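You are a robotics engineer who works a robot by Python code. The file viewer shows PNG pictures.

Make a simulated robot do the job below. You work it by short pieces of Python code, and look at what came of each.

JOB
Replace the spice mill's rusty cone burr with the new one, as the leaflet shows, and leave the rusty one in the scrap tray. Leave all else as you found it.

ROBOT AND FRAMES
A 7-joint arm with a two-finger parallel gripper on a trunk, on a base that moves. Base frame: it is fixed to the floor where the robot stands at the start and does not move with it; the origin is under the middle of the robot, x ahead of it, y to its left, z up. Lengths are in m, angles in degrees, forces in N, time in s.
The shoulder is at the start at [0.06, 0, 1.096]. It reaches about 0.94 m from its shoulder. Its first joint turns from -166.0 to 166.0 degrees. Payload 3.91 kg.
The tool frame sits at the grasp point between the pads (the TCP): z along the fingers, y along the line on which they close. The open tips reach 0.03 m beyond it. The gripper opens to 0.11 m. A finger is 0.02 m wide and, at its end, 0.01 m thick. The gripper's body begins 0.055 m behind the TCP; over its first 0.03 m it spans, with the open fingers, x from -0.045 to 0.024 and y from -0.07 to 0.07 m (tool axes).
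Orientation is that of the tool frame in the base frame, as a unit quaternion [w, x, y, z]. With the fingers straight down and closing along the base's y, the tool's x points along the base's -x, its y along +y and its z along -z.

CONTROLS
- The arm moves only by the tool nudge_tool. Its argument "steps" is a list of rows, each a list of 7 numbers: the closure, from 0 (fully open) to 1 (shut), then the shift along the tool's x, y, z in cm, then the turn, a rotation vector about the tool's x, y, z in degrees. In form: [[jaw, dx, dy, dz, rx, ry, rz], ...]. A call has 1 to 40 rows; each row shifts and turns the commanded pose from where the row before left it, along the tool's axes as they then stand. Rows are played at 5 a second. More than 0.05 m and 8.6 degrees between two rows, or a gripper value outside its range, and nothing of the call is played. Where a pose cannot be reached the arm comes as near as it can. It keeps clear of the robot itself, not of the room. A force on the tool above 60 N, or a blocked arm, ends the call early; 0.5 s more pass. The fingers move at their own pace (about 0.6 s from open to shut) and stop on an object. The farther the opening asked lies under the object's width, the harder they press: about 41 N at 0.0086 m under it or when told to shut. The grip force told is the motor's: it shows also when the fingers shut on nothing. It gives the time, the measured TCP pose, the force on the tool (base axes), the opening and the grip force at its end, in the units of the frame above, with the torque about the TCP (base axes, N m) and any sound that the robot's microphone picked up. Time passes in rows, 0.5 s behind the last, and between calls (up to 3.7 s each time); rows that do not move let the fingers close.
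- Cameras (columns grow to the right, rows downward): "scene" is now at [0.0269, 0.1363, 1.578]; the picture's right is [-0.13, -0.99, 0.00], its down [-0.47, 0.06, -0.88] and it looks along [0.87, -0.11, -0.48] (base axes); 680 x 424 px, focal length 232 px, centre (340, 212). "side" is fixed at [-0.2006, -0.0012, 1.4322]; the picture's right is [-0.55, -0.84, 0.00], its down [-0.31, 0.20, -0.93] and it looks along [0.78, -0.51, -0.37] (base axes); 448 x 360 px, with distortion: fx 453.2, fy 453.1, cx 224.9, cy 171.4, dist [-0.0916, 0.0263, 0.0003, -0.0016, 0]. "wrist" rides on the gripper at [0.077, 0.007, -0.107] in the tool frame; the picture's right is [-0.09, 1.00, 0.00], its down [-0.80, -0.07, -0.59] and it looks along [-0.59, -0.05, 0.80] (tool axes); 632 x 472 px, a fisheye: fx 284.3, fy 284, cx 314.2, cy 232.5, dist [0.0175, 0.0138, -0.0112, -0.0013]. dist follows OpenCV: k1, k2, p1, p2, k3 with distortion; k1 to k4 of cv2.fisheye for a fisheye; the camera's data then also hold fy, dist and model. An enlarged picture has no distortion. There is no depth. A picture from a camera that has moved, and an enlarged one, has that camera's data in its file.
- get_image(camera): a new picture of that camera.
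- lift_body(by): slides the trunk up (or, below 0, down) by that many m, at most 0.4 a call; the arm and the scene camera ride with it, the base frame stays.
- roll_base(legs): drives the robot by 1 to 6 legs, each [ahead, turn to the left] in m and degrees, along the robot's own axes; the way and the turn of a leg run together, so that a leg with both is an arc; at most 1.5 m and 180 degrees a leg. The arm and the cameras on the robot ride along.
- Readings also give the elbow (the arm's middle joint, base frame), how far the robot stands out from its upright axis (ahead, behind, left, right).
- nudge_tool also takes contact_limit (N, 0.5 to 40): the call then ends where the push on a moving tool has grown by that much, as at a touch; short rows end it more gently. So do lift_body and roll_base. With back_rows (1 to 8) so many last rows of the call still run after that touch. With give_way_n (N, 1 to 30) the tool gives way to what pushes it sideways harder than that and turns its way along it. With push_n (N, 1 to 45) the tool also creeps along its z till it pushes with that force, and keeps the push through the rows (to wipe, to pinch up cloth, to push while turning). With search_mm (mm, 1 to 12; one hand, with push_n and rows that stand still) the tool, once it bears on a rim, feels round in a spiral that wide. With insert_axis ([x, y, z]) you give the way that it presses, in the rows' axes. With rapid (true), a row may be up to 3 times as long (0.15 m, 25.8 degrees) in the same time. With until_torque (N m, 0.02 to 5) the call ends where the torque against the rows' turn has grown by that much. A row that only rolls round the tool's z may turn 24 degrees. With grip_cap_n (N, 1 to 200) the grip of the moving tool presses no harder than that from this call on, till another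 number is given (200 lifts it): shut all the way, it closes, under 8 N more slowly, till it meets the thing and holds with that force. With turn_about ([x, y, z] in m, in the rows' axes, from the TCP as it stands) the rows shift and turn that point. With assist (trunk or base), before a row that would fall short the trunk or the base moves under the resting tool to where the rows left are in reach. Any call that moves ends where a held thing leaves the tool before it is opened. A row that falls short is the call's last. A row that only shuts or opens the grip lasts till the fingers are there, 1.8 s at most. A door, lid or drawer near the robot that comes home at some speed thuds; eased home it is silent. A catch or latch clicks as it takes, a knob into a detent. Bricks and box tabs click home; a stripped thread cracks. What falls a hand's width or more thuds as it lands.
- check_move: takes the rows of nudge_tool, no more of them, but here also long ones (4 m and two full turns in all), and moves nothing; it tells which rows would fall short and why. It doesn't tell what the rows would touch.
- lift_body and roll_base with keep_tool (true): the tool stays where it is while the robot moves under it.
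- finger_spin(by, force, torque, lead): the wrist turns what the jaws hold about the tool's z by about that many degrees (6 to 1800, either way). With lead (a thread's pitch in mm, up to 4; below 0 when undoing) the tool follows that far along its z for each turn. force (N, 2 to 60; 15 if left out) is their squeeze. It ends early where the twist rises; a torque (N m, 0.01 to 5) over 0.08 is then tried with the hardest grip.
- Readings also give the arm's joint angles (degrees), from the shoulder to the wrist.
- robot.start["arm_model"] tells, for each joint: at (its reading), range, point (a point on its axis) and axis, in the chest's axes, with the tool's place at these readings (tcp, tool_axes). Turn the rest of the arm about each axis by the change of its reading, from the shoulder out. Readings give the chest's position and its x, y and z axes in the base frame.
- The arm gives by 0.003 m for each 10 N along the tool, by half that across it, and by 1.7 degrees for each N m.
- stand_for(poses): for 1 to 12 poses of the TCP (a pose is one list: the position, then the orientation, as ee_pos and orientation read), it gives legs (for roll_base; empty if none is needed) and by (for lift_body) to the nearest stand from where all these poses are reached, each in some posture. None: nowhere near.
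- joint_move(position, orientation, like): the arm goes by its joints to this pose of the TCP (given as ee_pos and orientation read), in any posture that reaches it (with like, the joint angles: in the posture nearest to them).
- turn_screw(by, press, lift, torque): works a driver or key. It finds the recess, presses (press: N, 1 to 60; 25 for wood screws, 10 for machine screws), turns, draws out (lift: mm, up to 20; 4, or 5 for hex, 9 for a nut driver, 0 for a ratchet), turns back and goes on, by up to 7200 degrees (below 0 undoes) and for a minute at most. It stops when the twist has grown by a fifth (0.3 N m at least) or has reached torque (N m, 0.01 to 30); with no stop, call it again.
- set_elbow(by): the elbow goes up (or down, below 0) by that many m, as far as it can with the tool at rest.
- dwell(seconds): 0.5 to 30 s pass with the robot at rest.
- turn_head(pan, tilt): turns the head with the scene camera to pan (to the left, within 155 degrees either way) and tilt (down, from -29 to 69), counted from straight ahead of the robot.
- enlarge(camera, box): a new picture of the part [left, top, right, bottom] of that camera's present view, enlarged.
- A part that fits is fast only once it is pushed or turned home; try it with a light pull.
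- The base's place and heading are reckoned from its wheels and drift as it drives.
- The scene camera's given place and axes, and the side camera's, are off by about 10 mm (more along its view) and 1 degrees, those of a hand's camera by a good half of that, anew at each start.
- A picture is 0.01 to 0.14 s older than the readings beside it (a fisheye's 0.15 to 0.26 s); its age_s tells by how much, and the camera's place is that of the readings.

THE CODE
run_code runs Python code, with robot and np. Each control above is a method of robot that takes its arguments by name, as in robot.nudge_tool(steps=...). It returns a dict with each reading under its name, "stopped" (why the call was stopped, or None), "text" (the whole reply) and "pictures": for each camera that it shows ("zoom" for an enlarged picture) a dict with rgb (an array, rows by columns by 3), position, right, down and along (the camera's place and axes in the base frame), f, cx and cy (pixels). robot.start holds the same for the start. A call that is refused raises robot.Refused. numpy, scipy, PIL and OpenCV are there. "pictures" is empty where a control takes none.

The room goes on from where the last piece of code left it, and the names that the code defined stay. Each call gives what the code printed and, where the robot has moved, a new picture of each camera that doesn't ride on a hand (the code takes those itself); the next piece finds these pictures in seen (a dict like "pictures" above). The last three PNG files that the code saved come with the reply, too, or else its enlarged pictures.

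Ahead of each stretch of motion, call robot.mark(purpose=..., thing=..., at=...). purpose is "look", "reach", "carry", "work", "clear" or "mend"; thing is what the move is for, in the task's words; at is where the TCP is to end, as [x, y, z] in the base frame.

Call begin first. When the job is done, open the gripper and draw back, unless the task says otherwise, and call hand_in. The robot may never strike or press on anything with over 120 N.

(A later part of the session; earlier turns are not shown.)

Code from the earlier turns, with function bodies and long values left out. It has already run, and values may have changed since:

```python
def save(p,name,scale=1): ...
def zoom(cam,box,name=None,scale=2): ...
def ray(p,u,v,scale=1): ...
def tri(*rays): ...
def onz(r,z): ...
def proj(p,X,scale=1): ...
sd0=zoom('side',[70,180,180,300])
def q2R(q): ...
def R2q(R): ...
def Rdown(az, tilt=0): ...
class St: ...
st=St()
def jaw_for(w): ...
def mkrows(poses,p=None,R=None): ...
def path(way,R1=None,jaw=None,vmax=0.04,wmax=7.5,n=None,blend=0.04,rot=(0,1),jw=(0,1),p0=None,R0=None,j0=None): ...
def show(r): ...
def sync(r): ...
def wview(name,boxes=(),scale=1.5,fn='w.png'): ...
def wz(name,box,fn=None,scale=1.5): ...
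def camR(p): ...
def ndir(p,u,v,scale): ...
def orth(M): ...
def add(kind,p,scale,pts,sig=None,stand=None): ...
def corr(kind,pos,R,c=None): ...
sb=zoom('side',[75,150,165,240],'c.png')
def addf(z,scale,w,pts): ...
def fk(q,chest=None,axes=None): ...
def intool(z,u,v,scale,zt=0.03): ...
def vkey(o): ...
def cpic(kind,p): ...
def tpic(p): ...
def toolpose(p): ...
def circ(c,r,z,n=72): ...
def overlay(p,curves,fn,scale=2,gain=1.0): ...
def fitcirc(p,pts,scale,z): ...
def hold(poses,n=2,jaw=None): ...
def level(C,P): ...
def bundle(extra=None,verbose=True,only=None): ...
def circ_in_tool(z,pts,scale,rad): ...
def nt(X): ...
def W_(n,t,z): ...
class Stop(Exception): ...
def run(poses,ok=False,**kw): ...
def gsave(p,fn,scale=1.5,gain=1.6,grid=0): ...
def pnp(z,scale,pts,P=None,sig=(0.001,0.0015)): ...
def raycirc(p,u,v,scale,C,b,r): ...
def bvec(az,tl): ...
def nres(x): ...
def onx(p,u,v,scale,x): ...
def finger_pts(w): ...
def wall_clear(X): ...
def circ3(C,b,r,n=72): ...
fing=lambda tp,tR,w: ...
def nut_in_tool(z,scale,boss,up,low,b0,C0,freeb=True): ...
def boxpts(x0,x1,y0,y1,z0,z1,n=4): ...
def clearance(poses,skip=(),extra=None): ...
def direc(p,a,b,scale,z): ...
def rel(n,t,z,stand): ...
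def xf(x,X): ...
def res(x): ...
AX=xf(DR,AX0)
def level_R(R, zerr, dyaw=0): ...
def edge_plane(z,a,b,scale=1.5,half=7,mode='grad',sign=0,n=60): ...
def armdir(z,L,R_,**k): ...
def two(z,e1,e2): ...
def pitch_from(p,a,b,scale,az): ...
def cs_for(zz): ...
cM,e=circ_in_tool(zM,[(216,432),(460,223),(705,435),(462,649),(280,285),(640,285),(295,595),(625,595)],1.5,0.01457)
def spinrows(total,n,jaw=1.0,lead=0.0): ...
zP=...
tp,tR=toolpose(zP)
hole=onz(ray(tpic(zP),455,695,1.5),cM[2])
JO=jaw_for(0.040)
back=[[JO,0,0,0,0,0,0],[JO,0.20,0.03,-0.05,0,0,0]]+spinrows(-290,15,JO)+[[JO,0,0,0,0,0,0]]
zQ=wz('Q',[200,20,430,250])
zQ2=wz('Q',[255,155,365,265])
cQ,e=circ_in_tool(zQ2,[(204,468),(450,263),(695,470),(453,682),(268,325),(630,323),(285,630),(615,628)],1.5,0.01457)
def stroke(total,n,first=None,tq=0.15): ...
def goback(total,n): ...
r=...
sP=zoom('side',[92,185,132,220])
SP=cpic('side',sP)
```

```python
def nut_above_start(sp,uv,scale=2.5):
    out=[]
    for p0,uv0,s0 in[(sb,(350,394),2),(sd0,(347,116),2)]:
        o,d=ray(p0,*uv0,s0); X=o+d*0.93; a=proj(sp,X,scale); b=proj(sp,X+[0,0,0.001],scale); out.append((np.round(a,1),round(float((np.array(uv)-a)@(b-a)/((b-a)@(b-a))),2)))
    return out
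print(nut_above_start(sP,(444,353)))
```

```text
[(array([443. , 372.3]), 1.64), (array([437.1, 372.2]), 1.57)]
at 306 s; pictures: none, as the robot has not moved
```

```python
goback(290,15); r=stroke(290,16,first=[0,0,-0.15])
sP=zoom('side',[92,185,132,220]); gsave(sP,'b.png',2.5,1.7)
if not r['stopped']:
    goback(290,15)
    r=robot.nudge_tool(steps=[[1.0,0,0,-0.05,0,0,0]]+[[1.0,0,0,0,0,0,0]]*2); show(r)
    assert 0.027<r['gripper_width']<0.033
    rows=[[1.0,0,0,0,0,0,a] for a in [8,16,20,20,20,20,18,15,12]+[9]*16]
    r=robot.nudge_tool(steps=rows,push_n=2,until_torque=0.15); sync(r); print(r['text']); show(r)
sP=zoom('side',[92,185,132,220]); gsave(sP,'a.png',2.5,1.7)
```

```text
t 310.7 stopped None pos [0.61, -0.253, 1.0571] az -96.16 z [-0.0015 -0.0013 -1.    ] F [0.6, -1.0, 0.6] M [-0.04, 0.0, 0.02] w 0.0403 gf 0.2 
  q [26.3, 25.5, 18.0, 99.0, -9.3, 57.0, -95.3] elbow [0.3019, -0.1836, 1.4249] chest [0.0738, -0.0779, 1.0949]
t 311.4 stopped None pos [0.6096, -0.2527, 1.0601] az -96.16 z [-0.0015 -0.0013 -1.    ] F [1.8, -0.3, 0.3] M [0.0, -0.01, 0.03] w 0.03 gf 24.0 
  q [26.3, 25.4, 18.1, 98.9, -9.2, 57.2, -95.4] elbow [0.3019, -0.1836, 1.4249] chest [0.0739, -0.078, 1.0949]
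t 315.1 stopped None pos [0.6101, -0.2524, 1.0594] az -26.35 z [ 0.0087  0.0021 -1.    ] F [2.4, 1.5, 2.6] M [-0.02, -0.1, 0.04] w 0.03 gf 23.5 
  q [-19.9, 30.6, -43.9, 99.1, 24.3, 59.7, 167.1] elbow [0.3492, -0.061, 1.4077] chest [0.0739, -0.0776, 1.095]
[]
t 319.2 stopped None pos [0.6087, -0.2535, 1.0579] az -96.16 z [-0.0015 -0.0013 -1.    ] F [0.4, 0.2, 0.1] M [0.0, -0.04, 0.0] w 0.0399 gf 0.0 
  q [26.1, 25.4, 17.6, 99.0, -8.9, 57.1, -95.7] elbow [0.3027, -0.1803, 1.4242] chest [0.0737, -0.078, 1.0949]
t 320.3 stopped None pos [0.6093, -0.2536, 1.058] az -96.16 z [ 0.0013 -0.0015 -1.    ] F [3.0, 1.1, -0.3] M [0.01, -0.01, -0.04] w 0.0299 gf 22.9 
  q [26.1, 25.4, 17.6, 99.0, -8.9, 56.9, -95.9] elbow [0.3027, -0.1803, 1.4242] chest [0.0741, -0.0779, 1.0949]
t: 325.8
ee_pos: [0.6094, -0.2519, 1.0575]
orientation: [0.0, 0.994, -0.109, 0.003]
contact_force: [0.5, 2.5, 0.5]
moment: [-0.03, 0.01, -0.16]
gripper_width: 0.0297
gripper_force: 23.4
joint angles: [-18.2, 29.6, -41.3, 99.5, 22.7, 59.0, 154.6]
elbow: [0.3456, -0.069, 1.4084]
joints allow a turn about the tool's z of: [50.0, -360.0]
trunk travel left (down, up): [-0.54, 0.07]
robot x, y, heading: [0.0719, -0.0797, -6.8]
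stands out: [0.654, 0.254, 0.258, 0.258]
chest position: [0.0738, -0.0776, 1.0949]
chest axes: [[0.9931, -0.1174, -0.0001], [0.1174, 0.9931, -0.0004], [0.0001, 0.0004, 1.0]]
head pan, tilt: [-11.9, 41.9]
stopped in row 24: the torque grew by the amount asked; the commanded pose is now the measured one
t 325.8 stopped stopped in row 24: the torque grew by the amount asked; the commanded pose is now the measured one pos [0.6094, -0.2519, 1.0575] az -12.52 z [ 0.006  -0.0007 -1.    ] F [0.5, 2.5, 0.5] M [-0.03, 0.01, -0.16] w 0.0297 gf 23.4 
  q [-18.2, 29.6, -41.3, 99.5, 22.7, 59.0, 154.6] elbow [0.3456, -0.069, 1.4084] chest [0.0738, -0.0776, 1.0949]
at 326 s; pictures: scene, side, b.png, a.png
```

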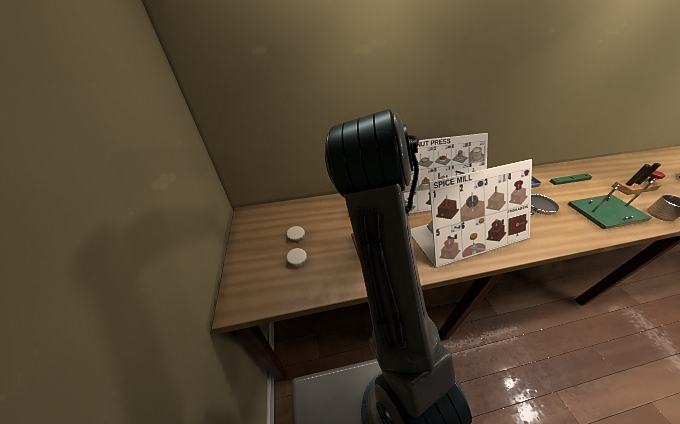

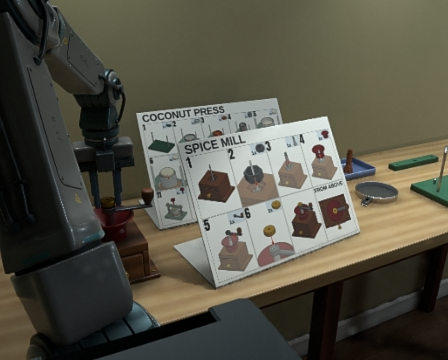

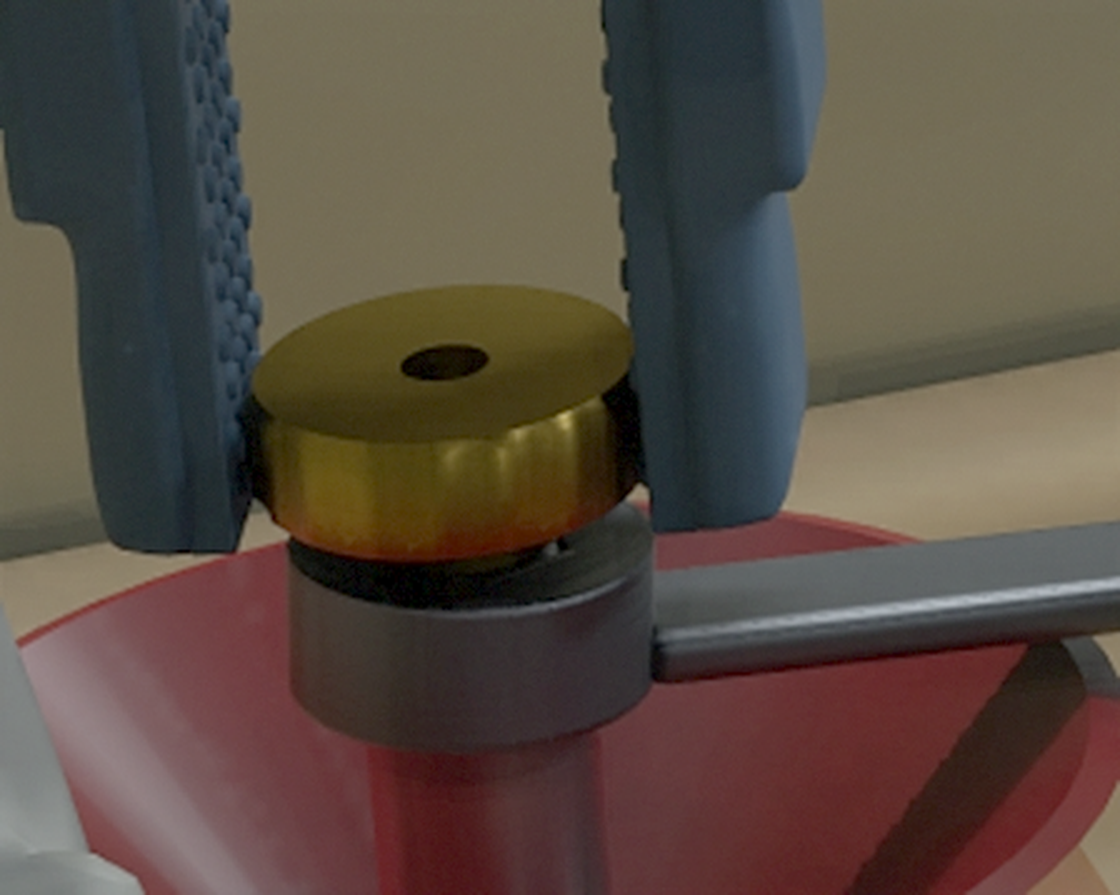

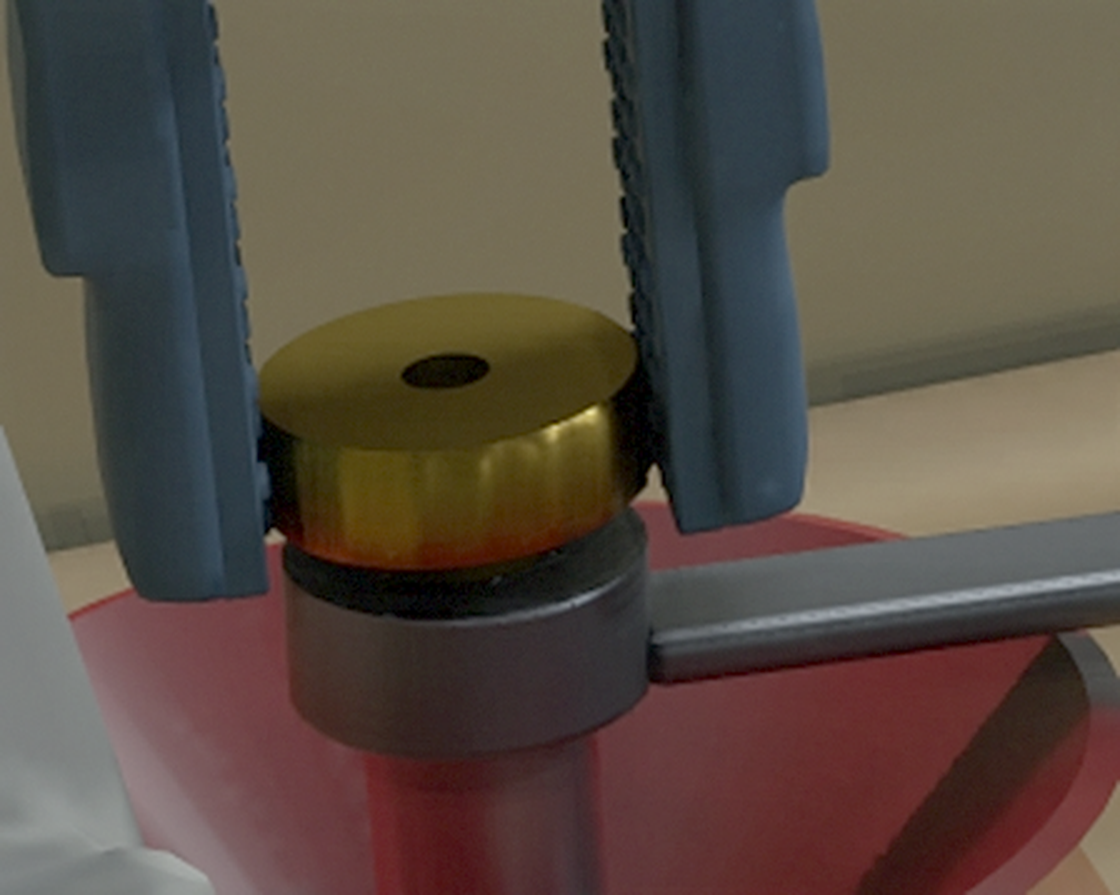

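```python
az0=np.degrees(np.arctan2(st.R[1,0],st.R[0,0]))
r=robot.nudge_tool(steps=[[1.0,0,0,0,0,0,1.5]]*16,until_torque=0.45,grip_cap_n=35); sync(r); print(r['text']); show(r)
print('turned',az0-np.degrees(np.arctan2(st.R[1,0],st.R[0,0])))
sP=zoom('side',[92,185,132,220]); gsave(sP,'a.png',2.5,1.7)
```

```text
t: 329.8
ee_pos: [0.6096, -0.2511, 1.0568]
orientation: [-0.002, 0.965, -0.262, 0.001]
contact_force: [-0.9, 0.3, 0.8]
moment: [0.0, 0.02, -0.11]
gripper_width: 0.0296
gripper_force: 32.8
joint angles: [-24.1, 33.1, -50.6, 99.2, 29.0, 61.6, 167.5]
elbow: [0.3579, -0.0457, 1.4003]
joints allow a turn about the tool's z of: [30.0, -360.0]
trunk travel left (down, up): [-0.54, 0.07]
robot x, y, heading: [0.072, -0.0797, -6.8]
stands out: [0.648, 0.254, 0.258, 0.258]
chest position: [0.0738, -0.0777, 1.0946]
chest axes: [[0.9931, -0.1175, -0.0001], [0.1175, 0.9931, -0.0002], [0.0001, 0.0002, 1.0]]
head pan, tilt: [-11.9, 41.9]
stopped in row 14: the torque grew by the amount asked; the commanded pose is now the measured one
t 329.8 stopped stopped in row 14: the torque grew by the amount asked; the commanded pose is now the measured one pos [0.6096, -0.2511, 1.0568] az -30.38 z [ 0.003   0.0033 -1.    ] F [-0.9, 0.3, 0.8] M [0.0, 0.02, -0.11] w 0.0296 gf 32.8 
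  q [-24.1, 33.1, -50.6, 99.2, 29.0, 61.6, 167.5] elbow [0.3579, -0.0457, 1.4003] chest [0.0738, -0.0777, 1.0946]
turned 17.863705543004336
at 330 s; pictures: scene, side, a.png
```

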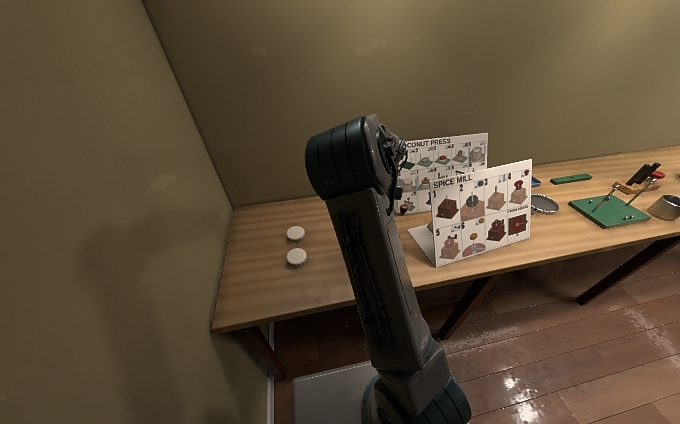

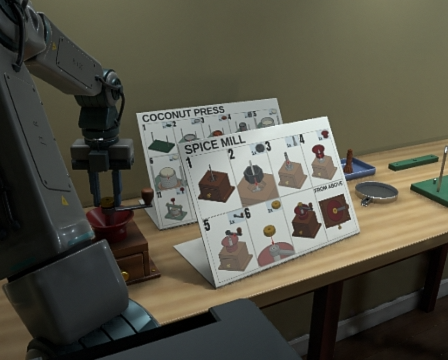

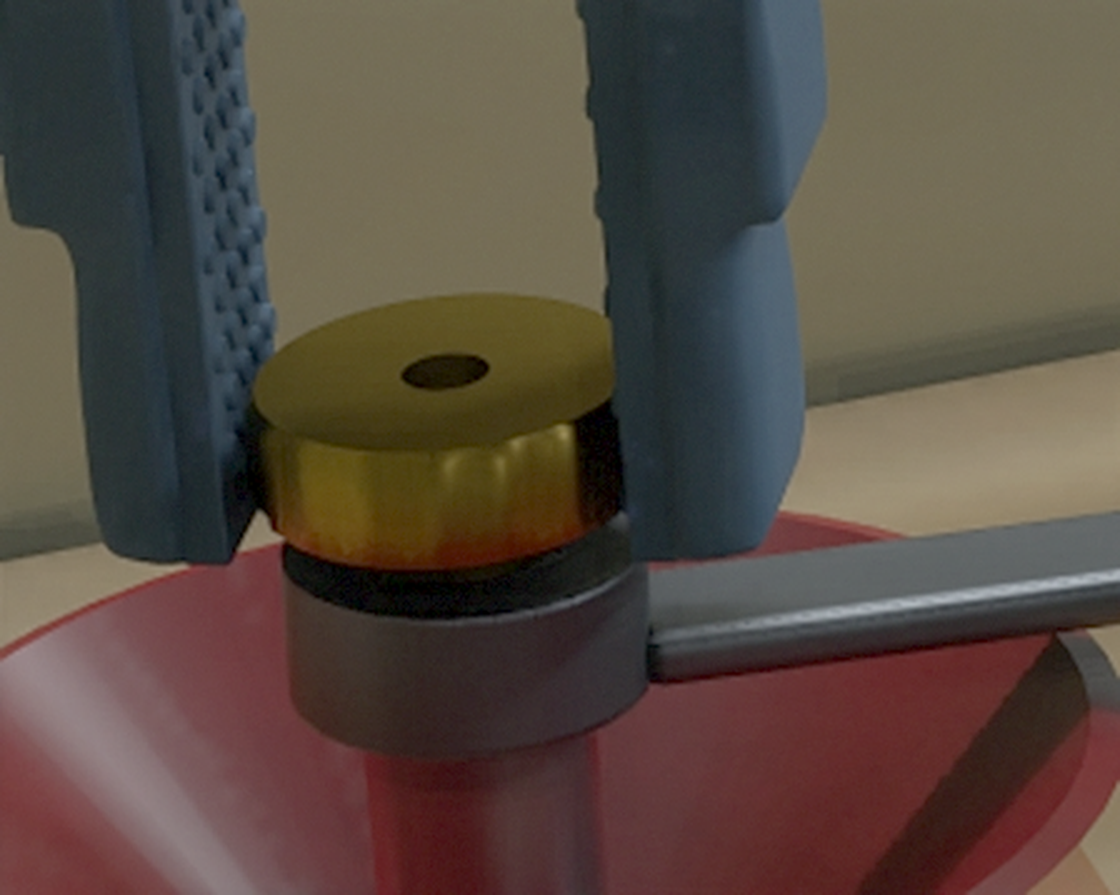

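```python
end=np.array([0.50,-0.08,1.17])
robot.mark(purpose='clear',thing='brass nut',at=list(end))
r=run([(st.p,st.R,jaw_for(0.046))]*2,grip_cap_n=200)
ps=hold(path([st.p+[0,0,0.075],end],Rdown(30),0.0,blend=0.04,rot=(0.15,1),jw=(0.2,0.8)),2)
print(len(ps),clearance(ps),robot.check_move(steps=mkrows(ps))['text'])
r=run(ps)
wview('Z',fn='w.png')
sF=zoom('side',[75,150,165,240]); gsave(sF,'a.png',2,1.4)
hF=zoom('scene',[335,195,415,275]); gsave(hF,'b.png',1.5,1.3)
```

```text
t 330.5 stopped None pos [0.6076, -0.2522, 1.0581] az -29.91 z [ 0.003   0.0033 -1.    ] F [0.1, 0.0, 0.4] M [-0.01, -0.02, 0.03] w 0.0462 gf 0.0 
  q [-24.0, 33.0, -50.5, 99.2, 28.9, 61.5, 167.0] elbow [0.3579, -0.0457, 1.4003] chest [0.0737, -0.0779, 1.0946]
15 {} every row is in reach
t 333.6 stopped None pos [0.498, -0.0808, 1.1719] az 30.49 z [ 0.0019  0.0005 -1.    ] F [-0.2, 0.4, -1.0] M [0.04, 0.01, -0.01] w 0.1098 gf 0.0 
  q [-53.0, -2.0, -44.5, 114.0, -1.5, 67.4, 151.9] elbow [0.1616, -0.0939, 1.4745] chest [0.0736, -0.0779, 1.0951]
at 334 s; pictures: scene, side, w.png, a.png, b.png
```

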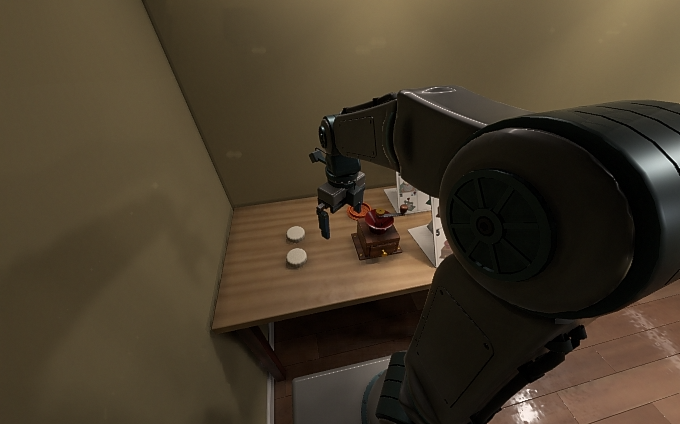

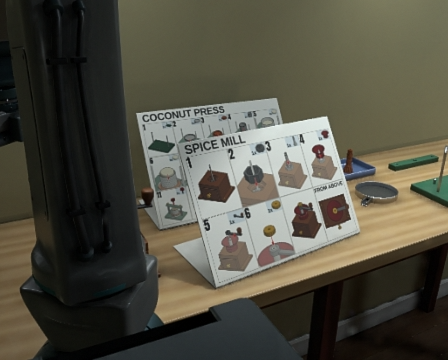

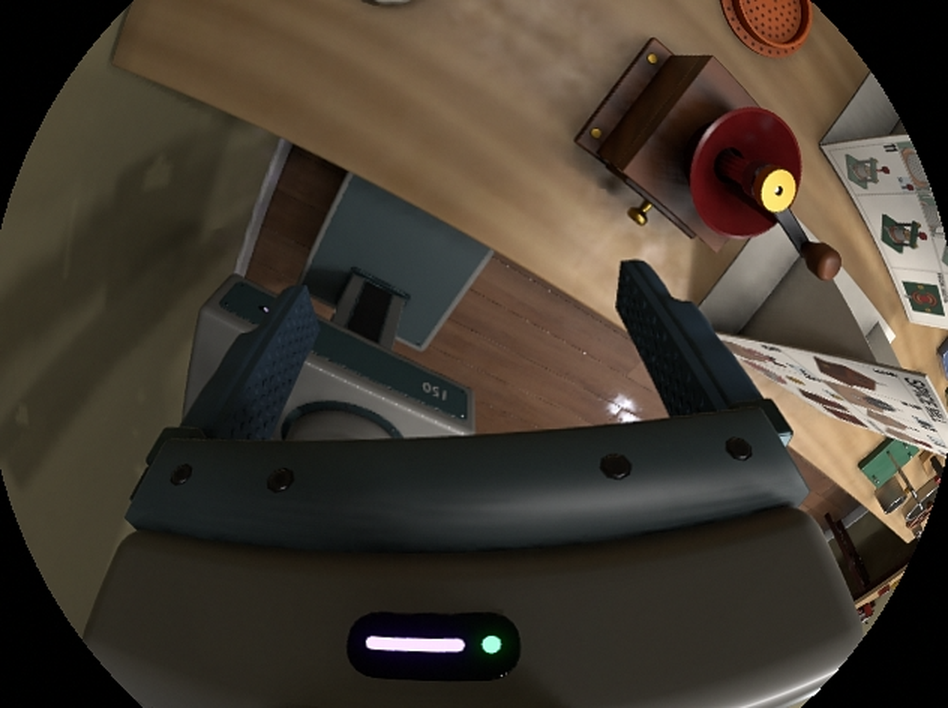

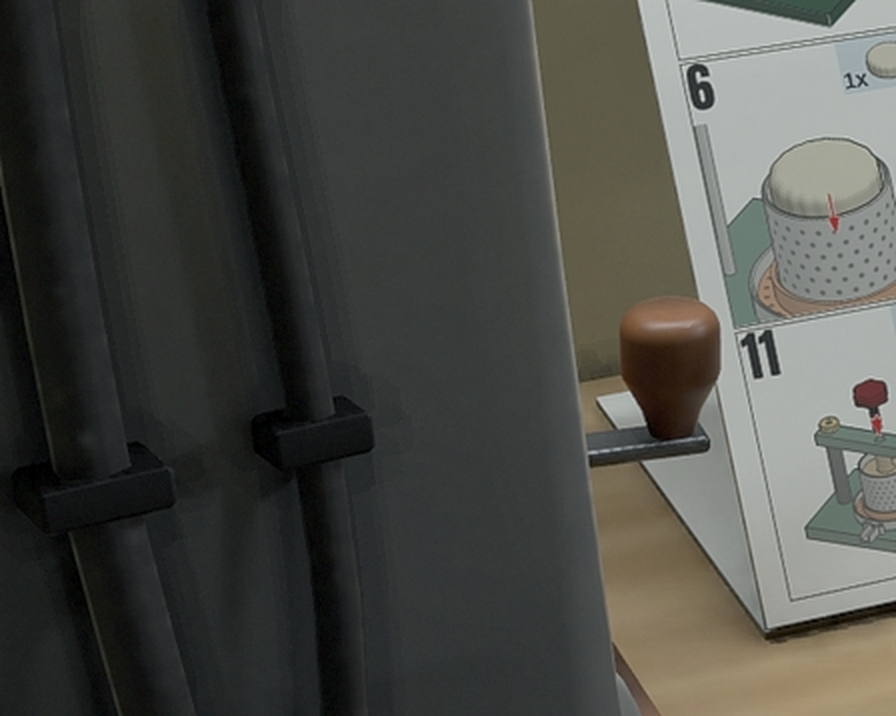

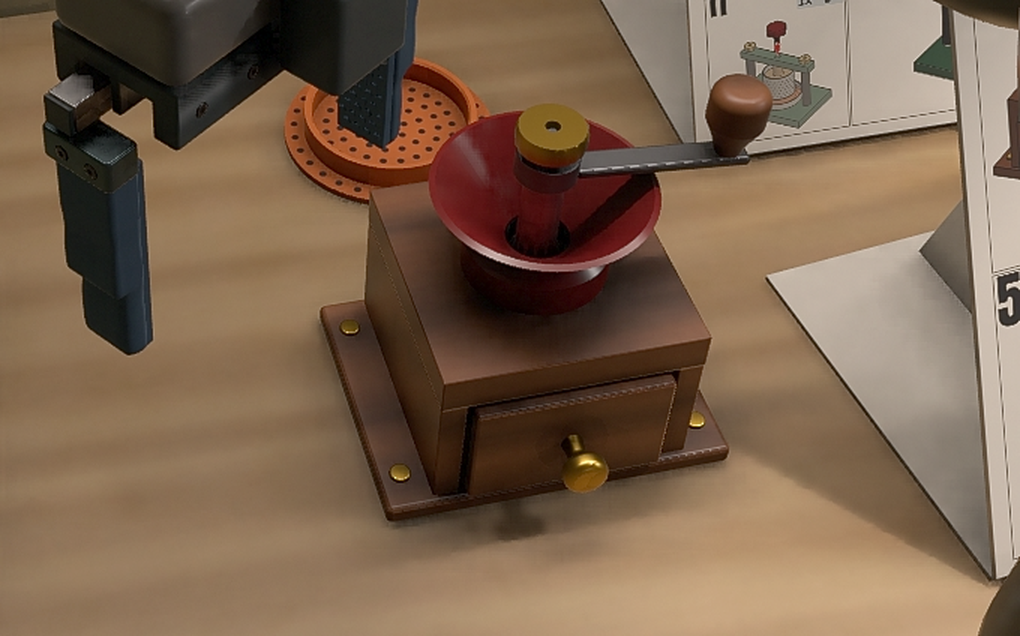

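```python
zoom('side',[325,130,448,215],'a.png',2)
z=wz('Z',[450,60,570,195]); gsave(z,'b.png',1.5,1.4)
```

```text
at 334 s; pictures: a.png, b.png
```

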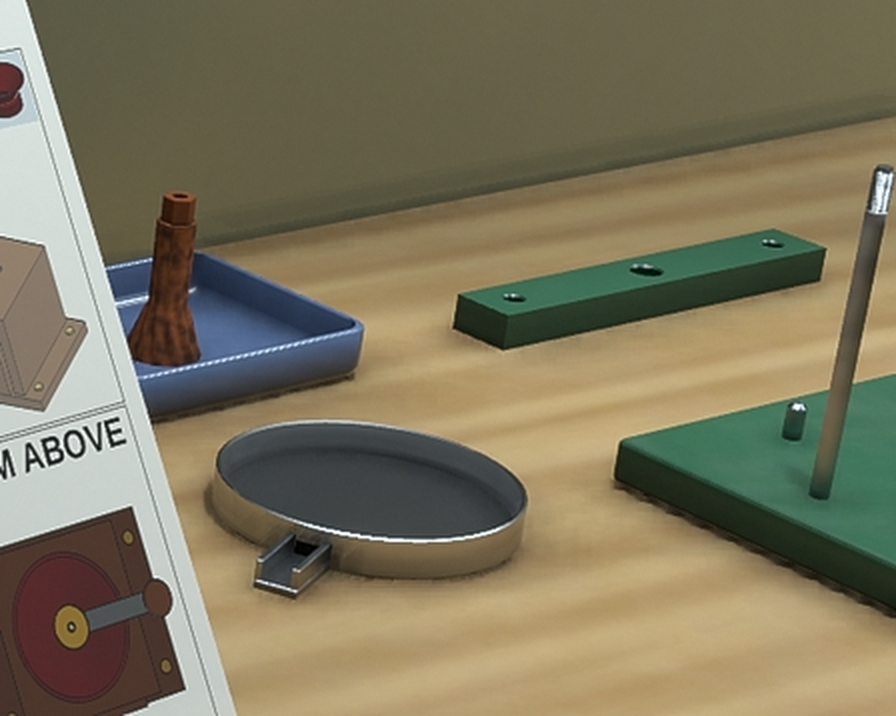

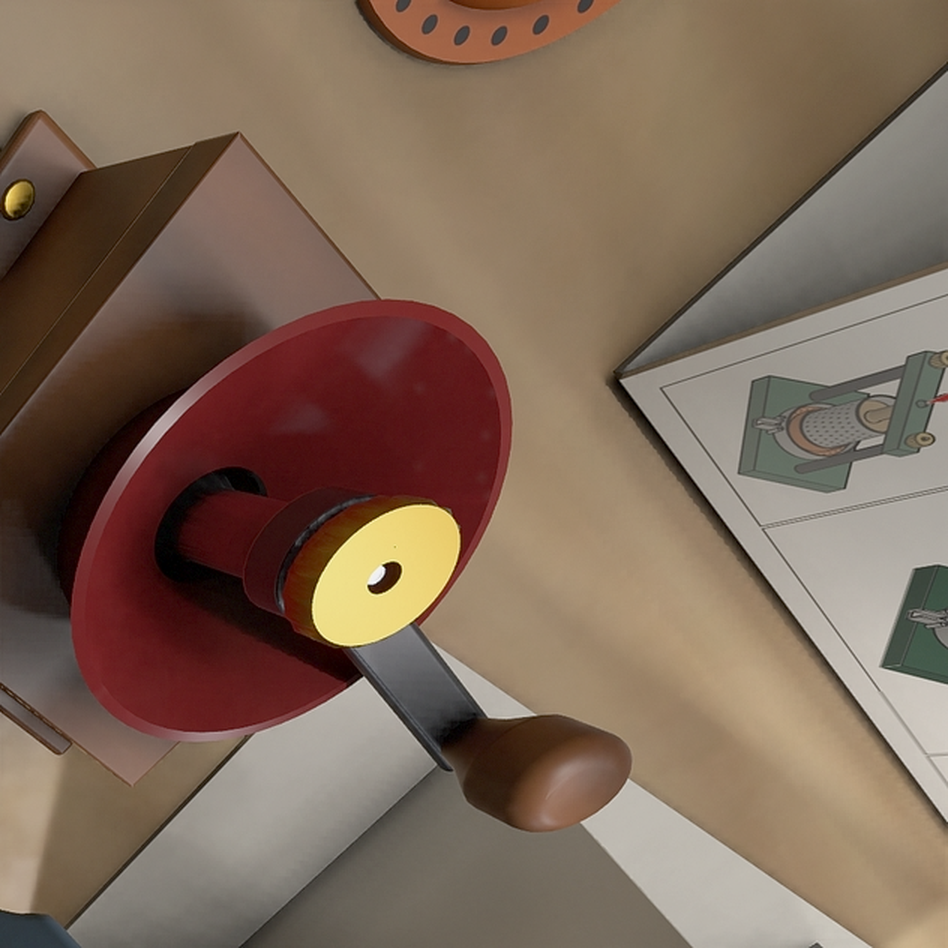

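Request:
hand_in()

```text
Handed in.
```

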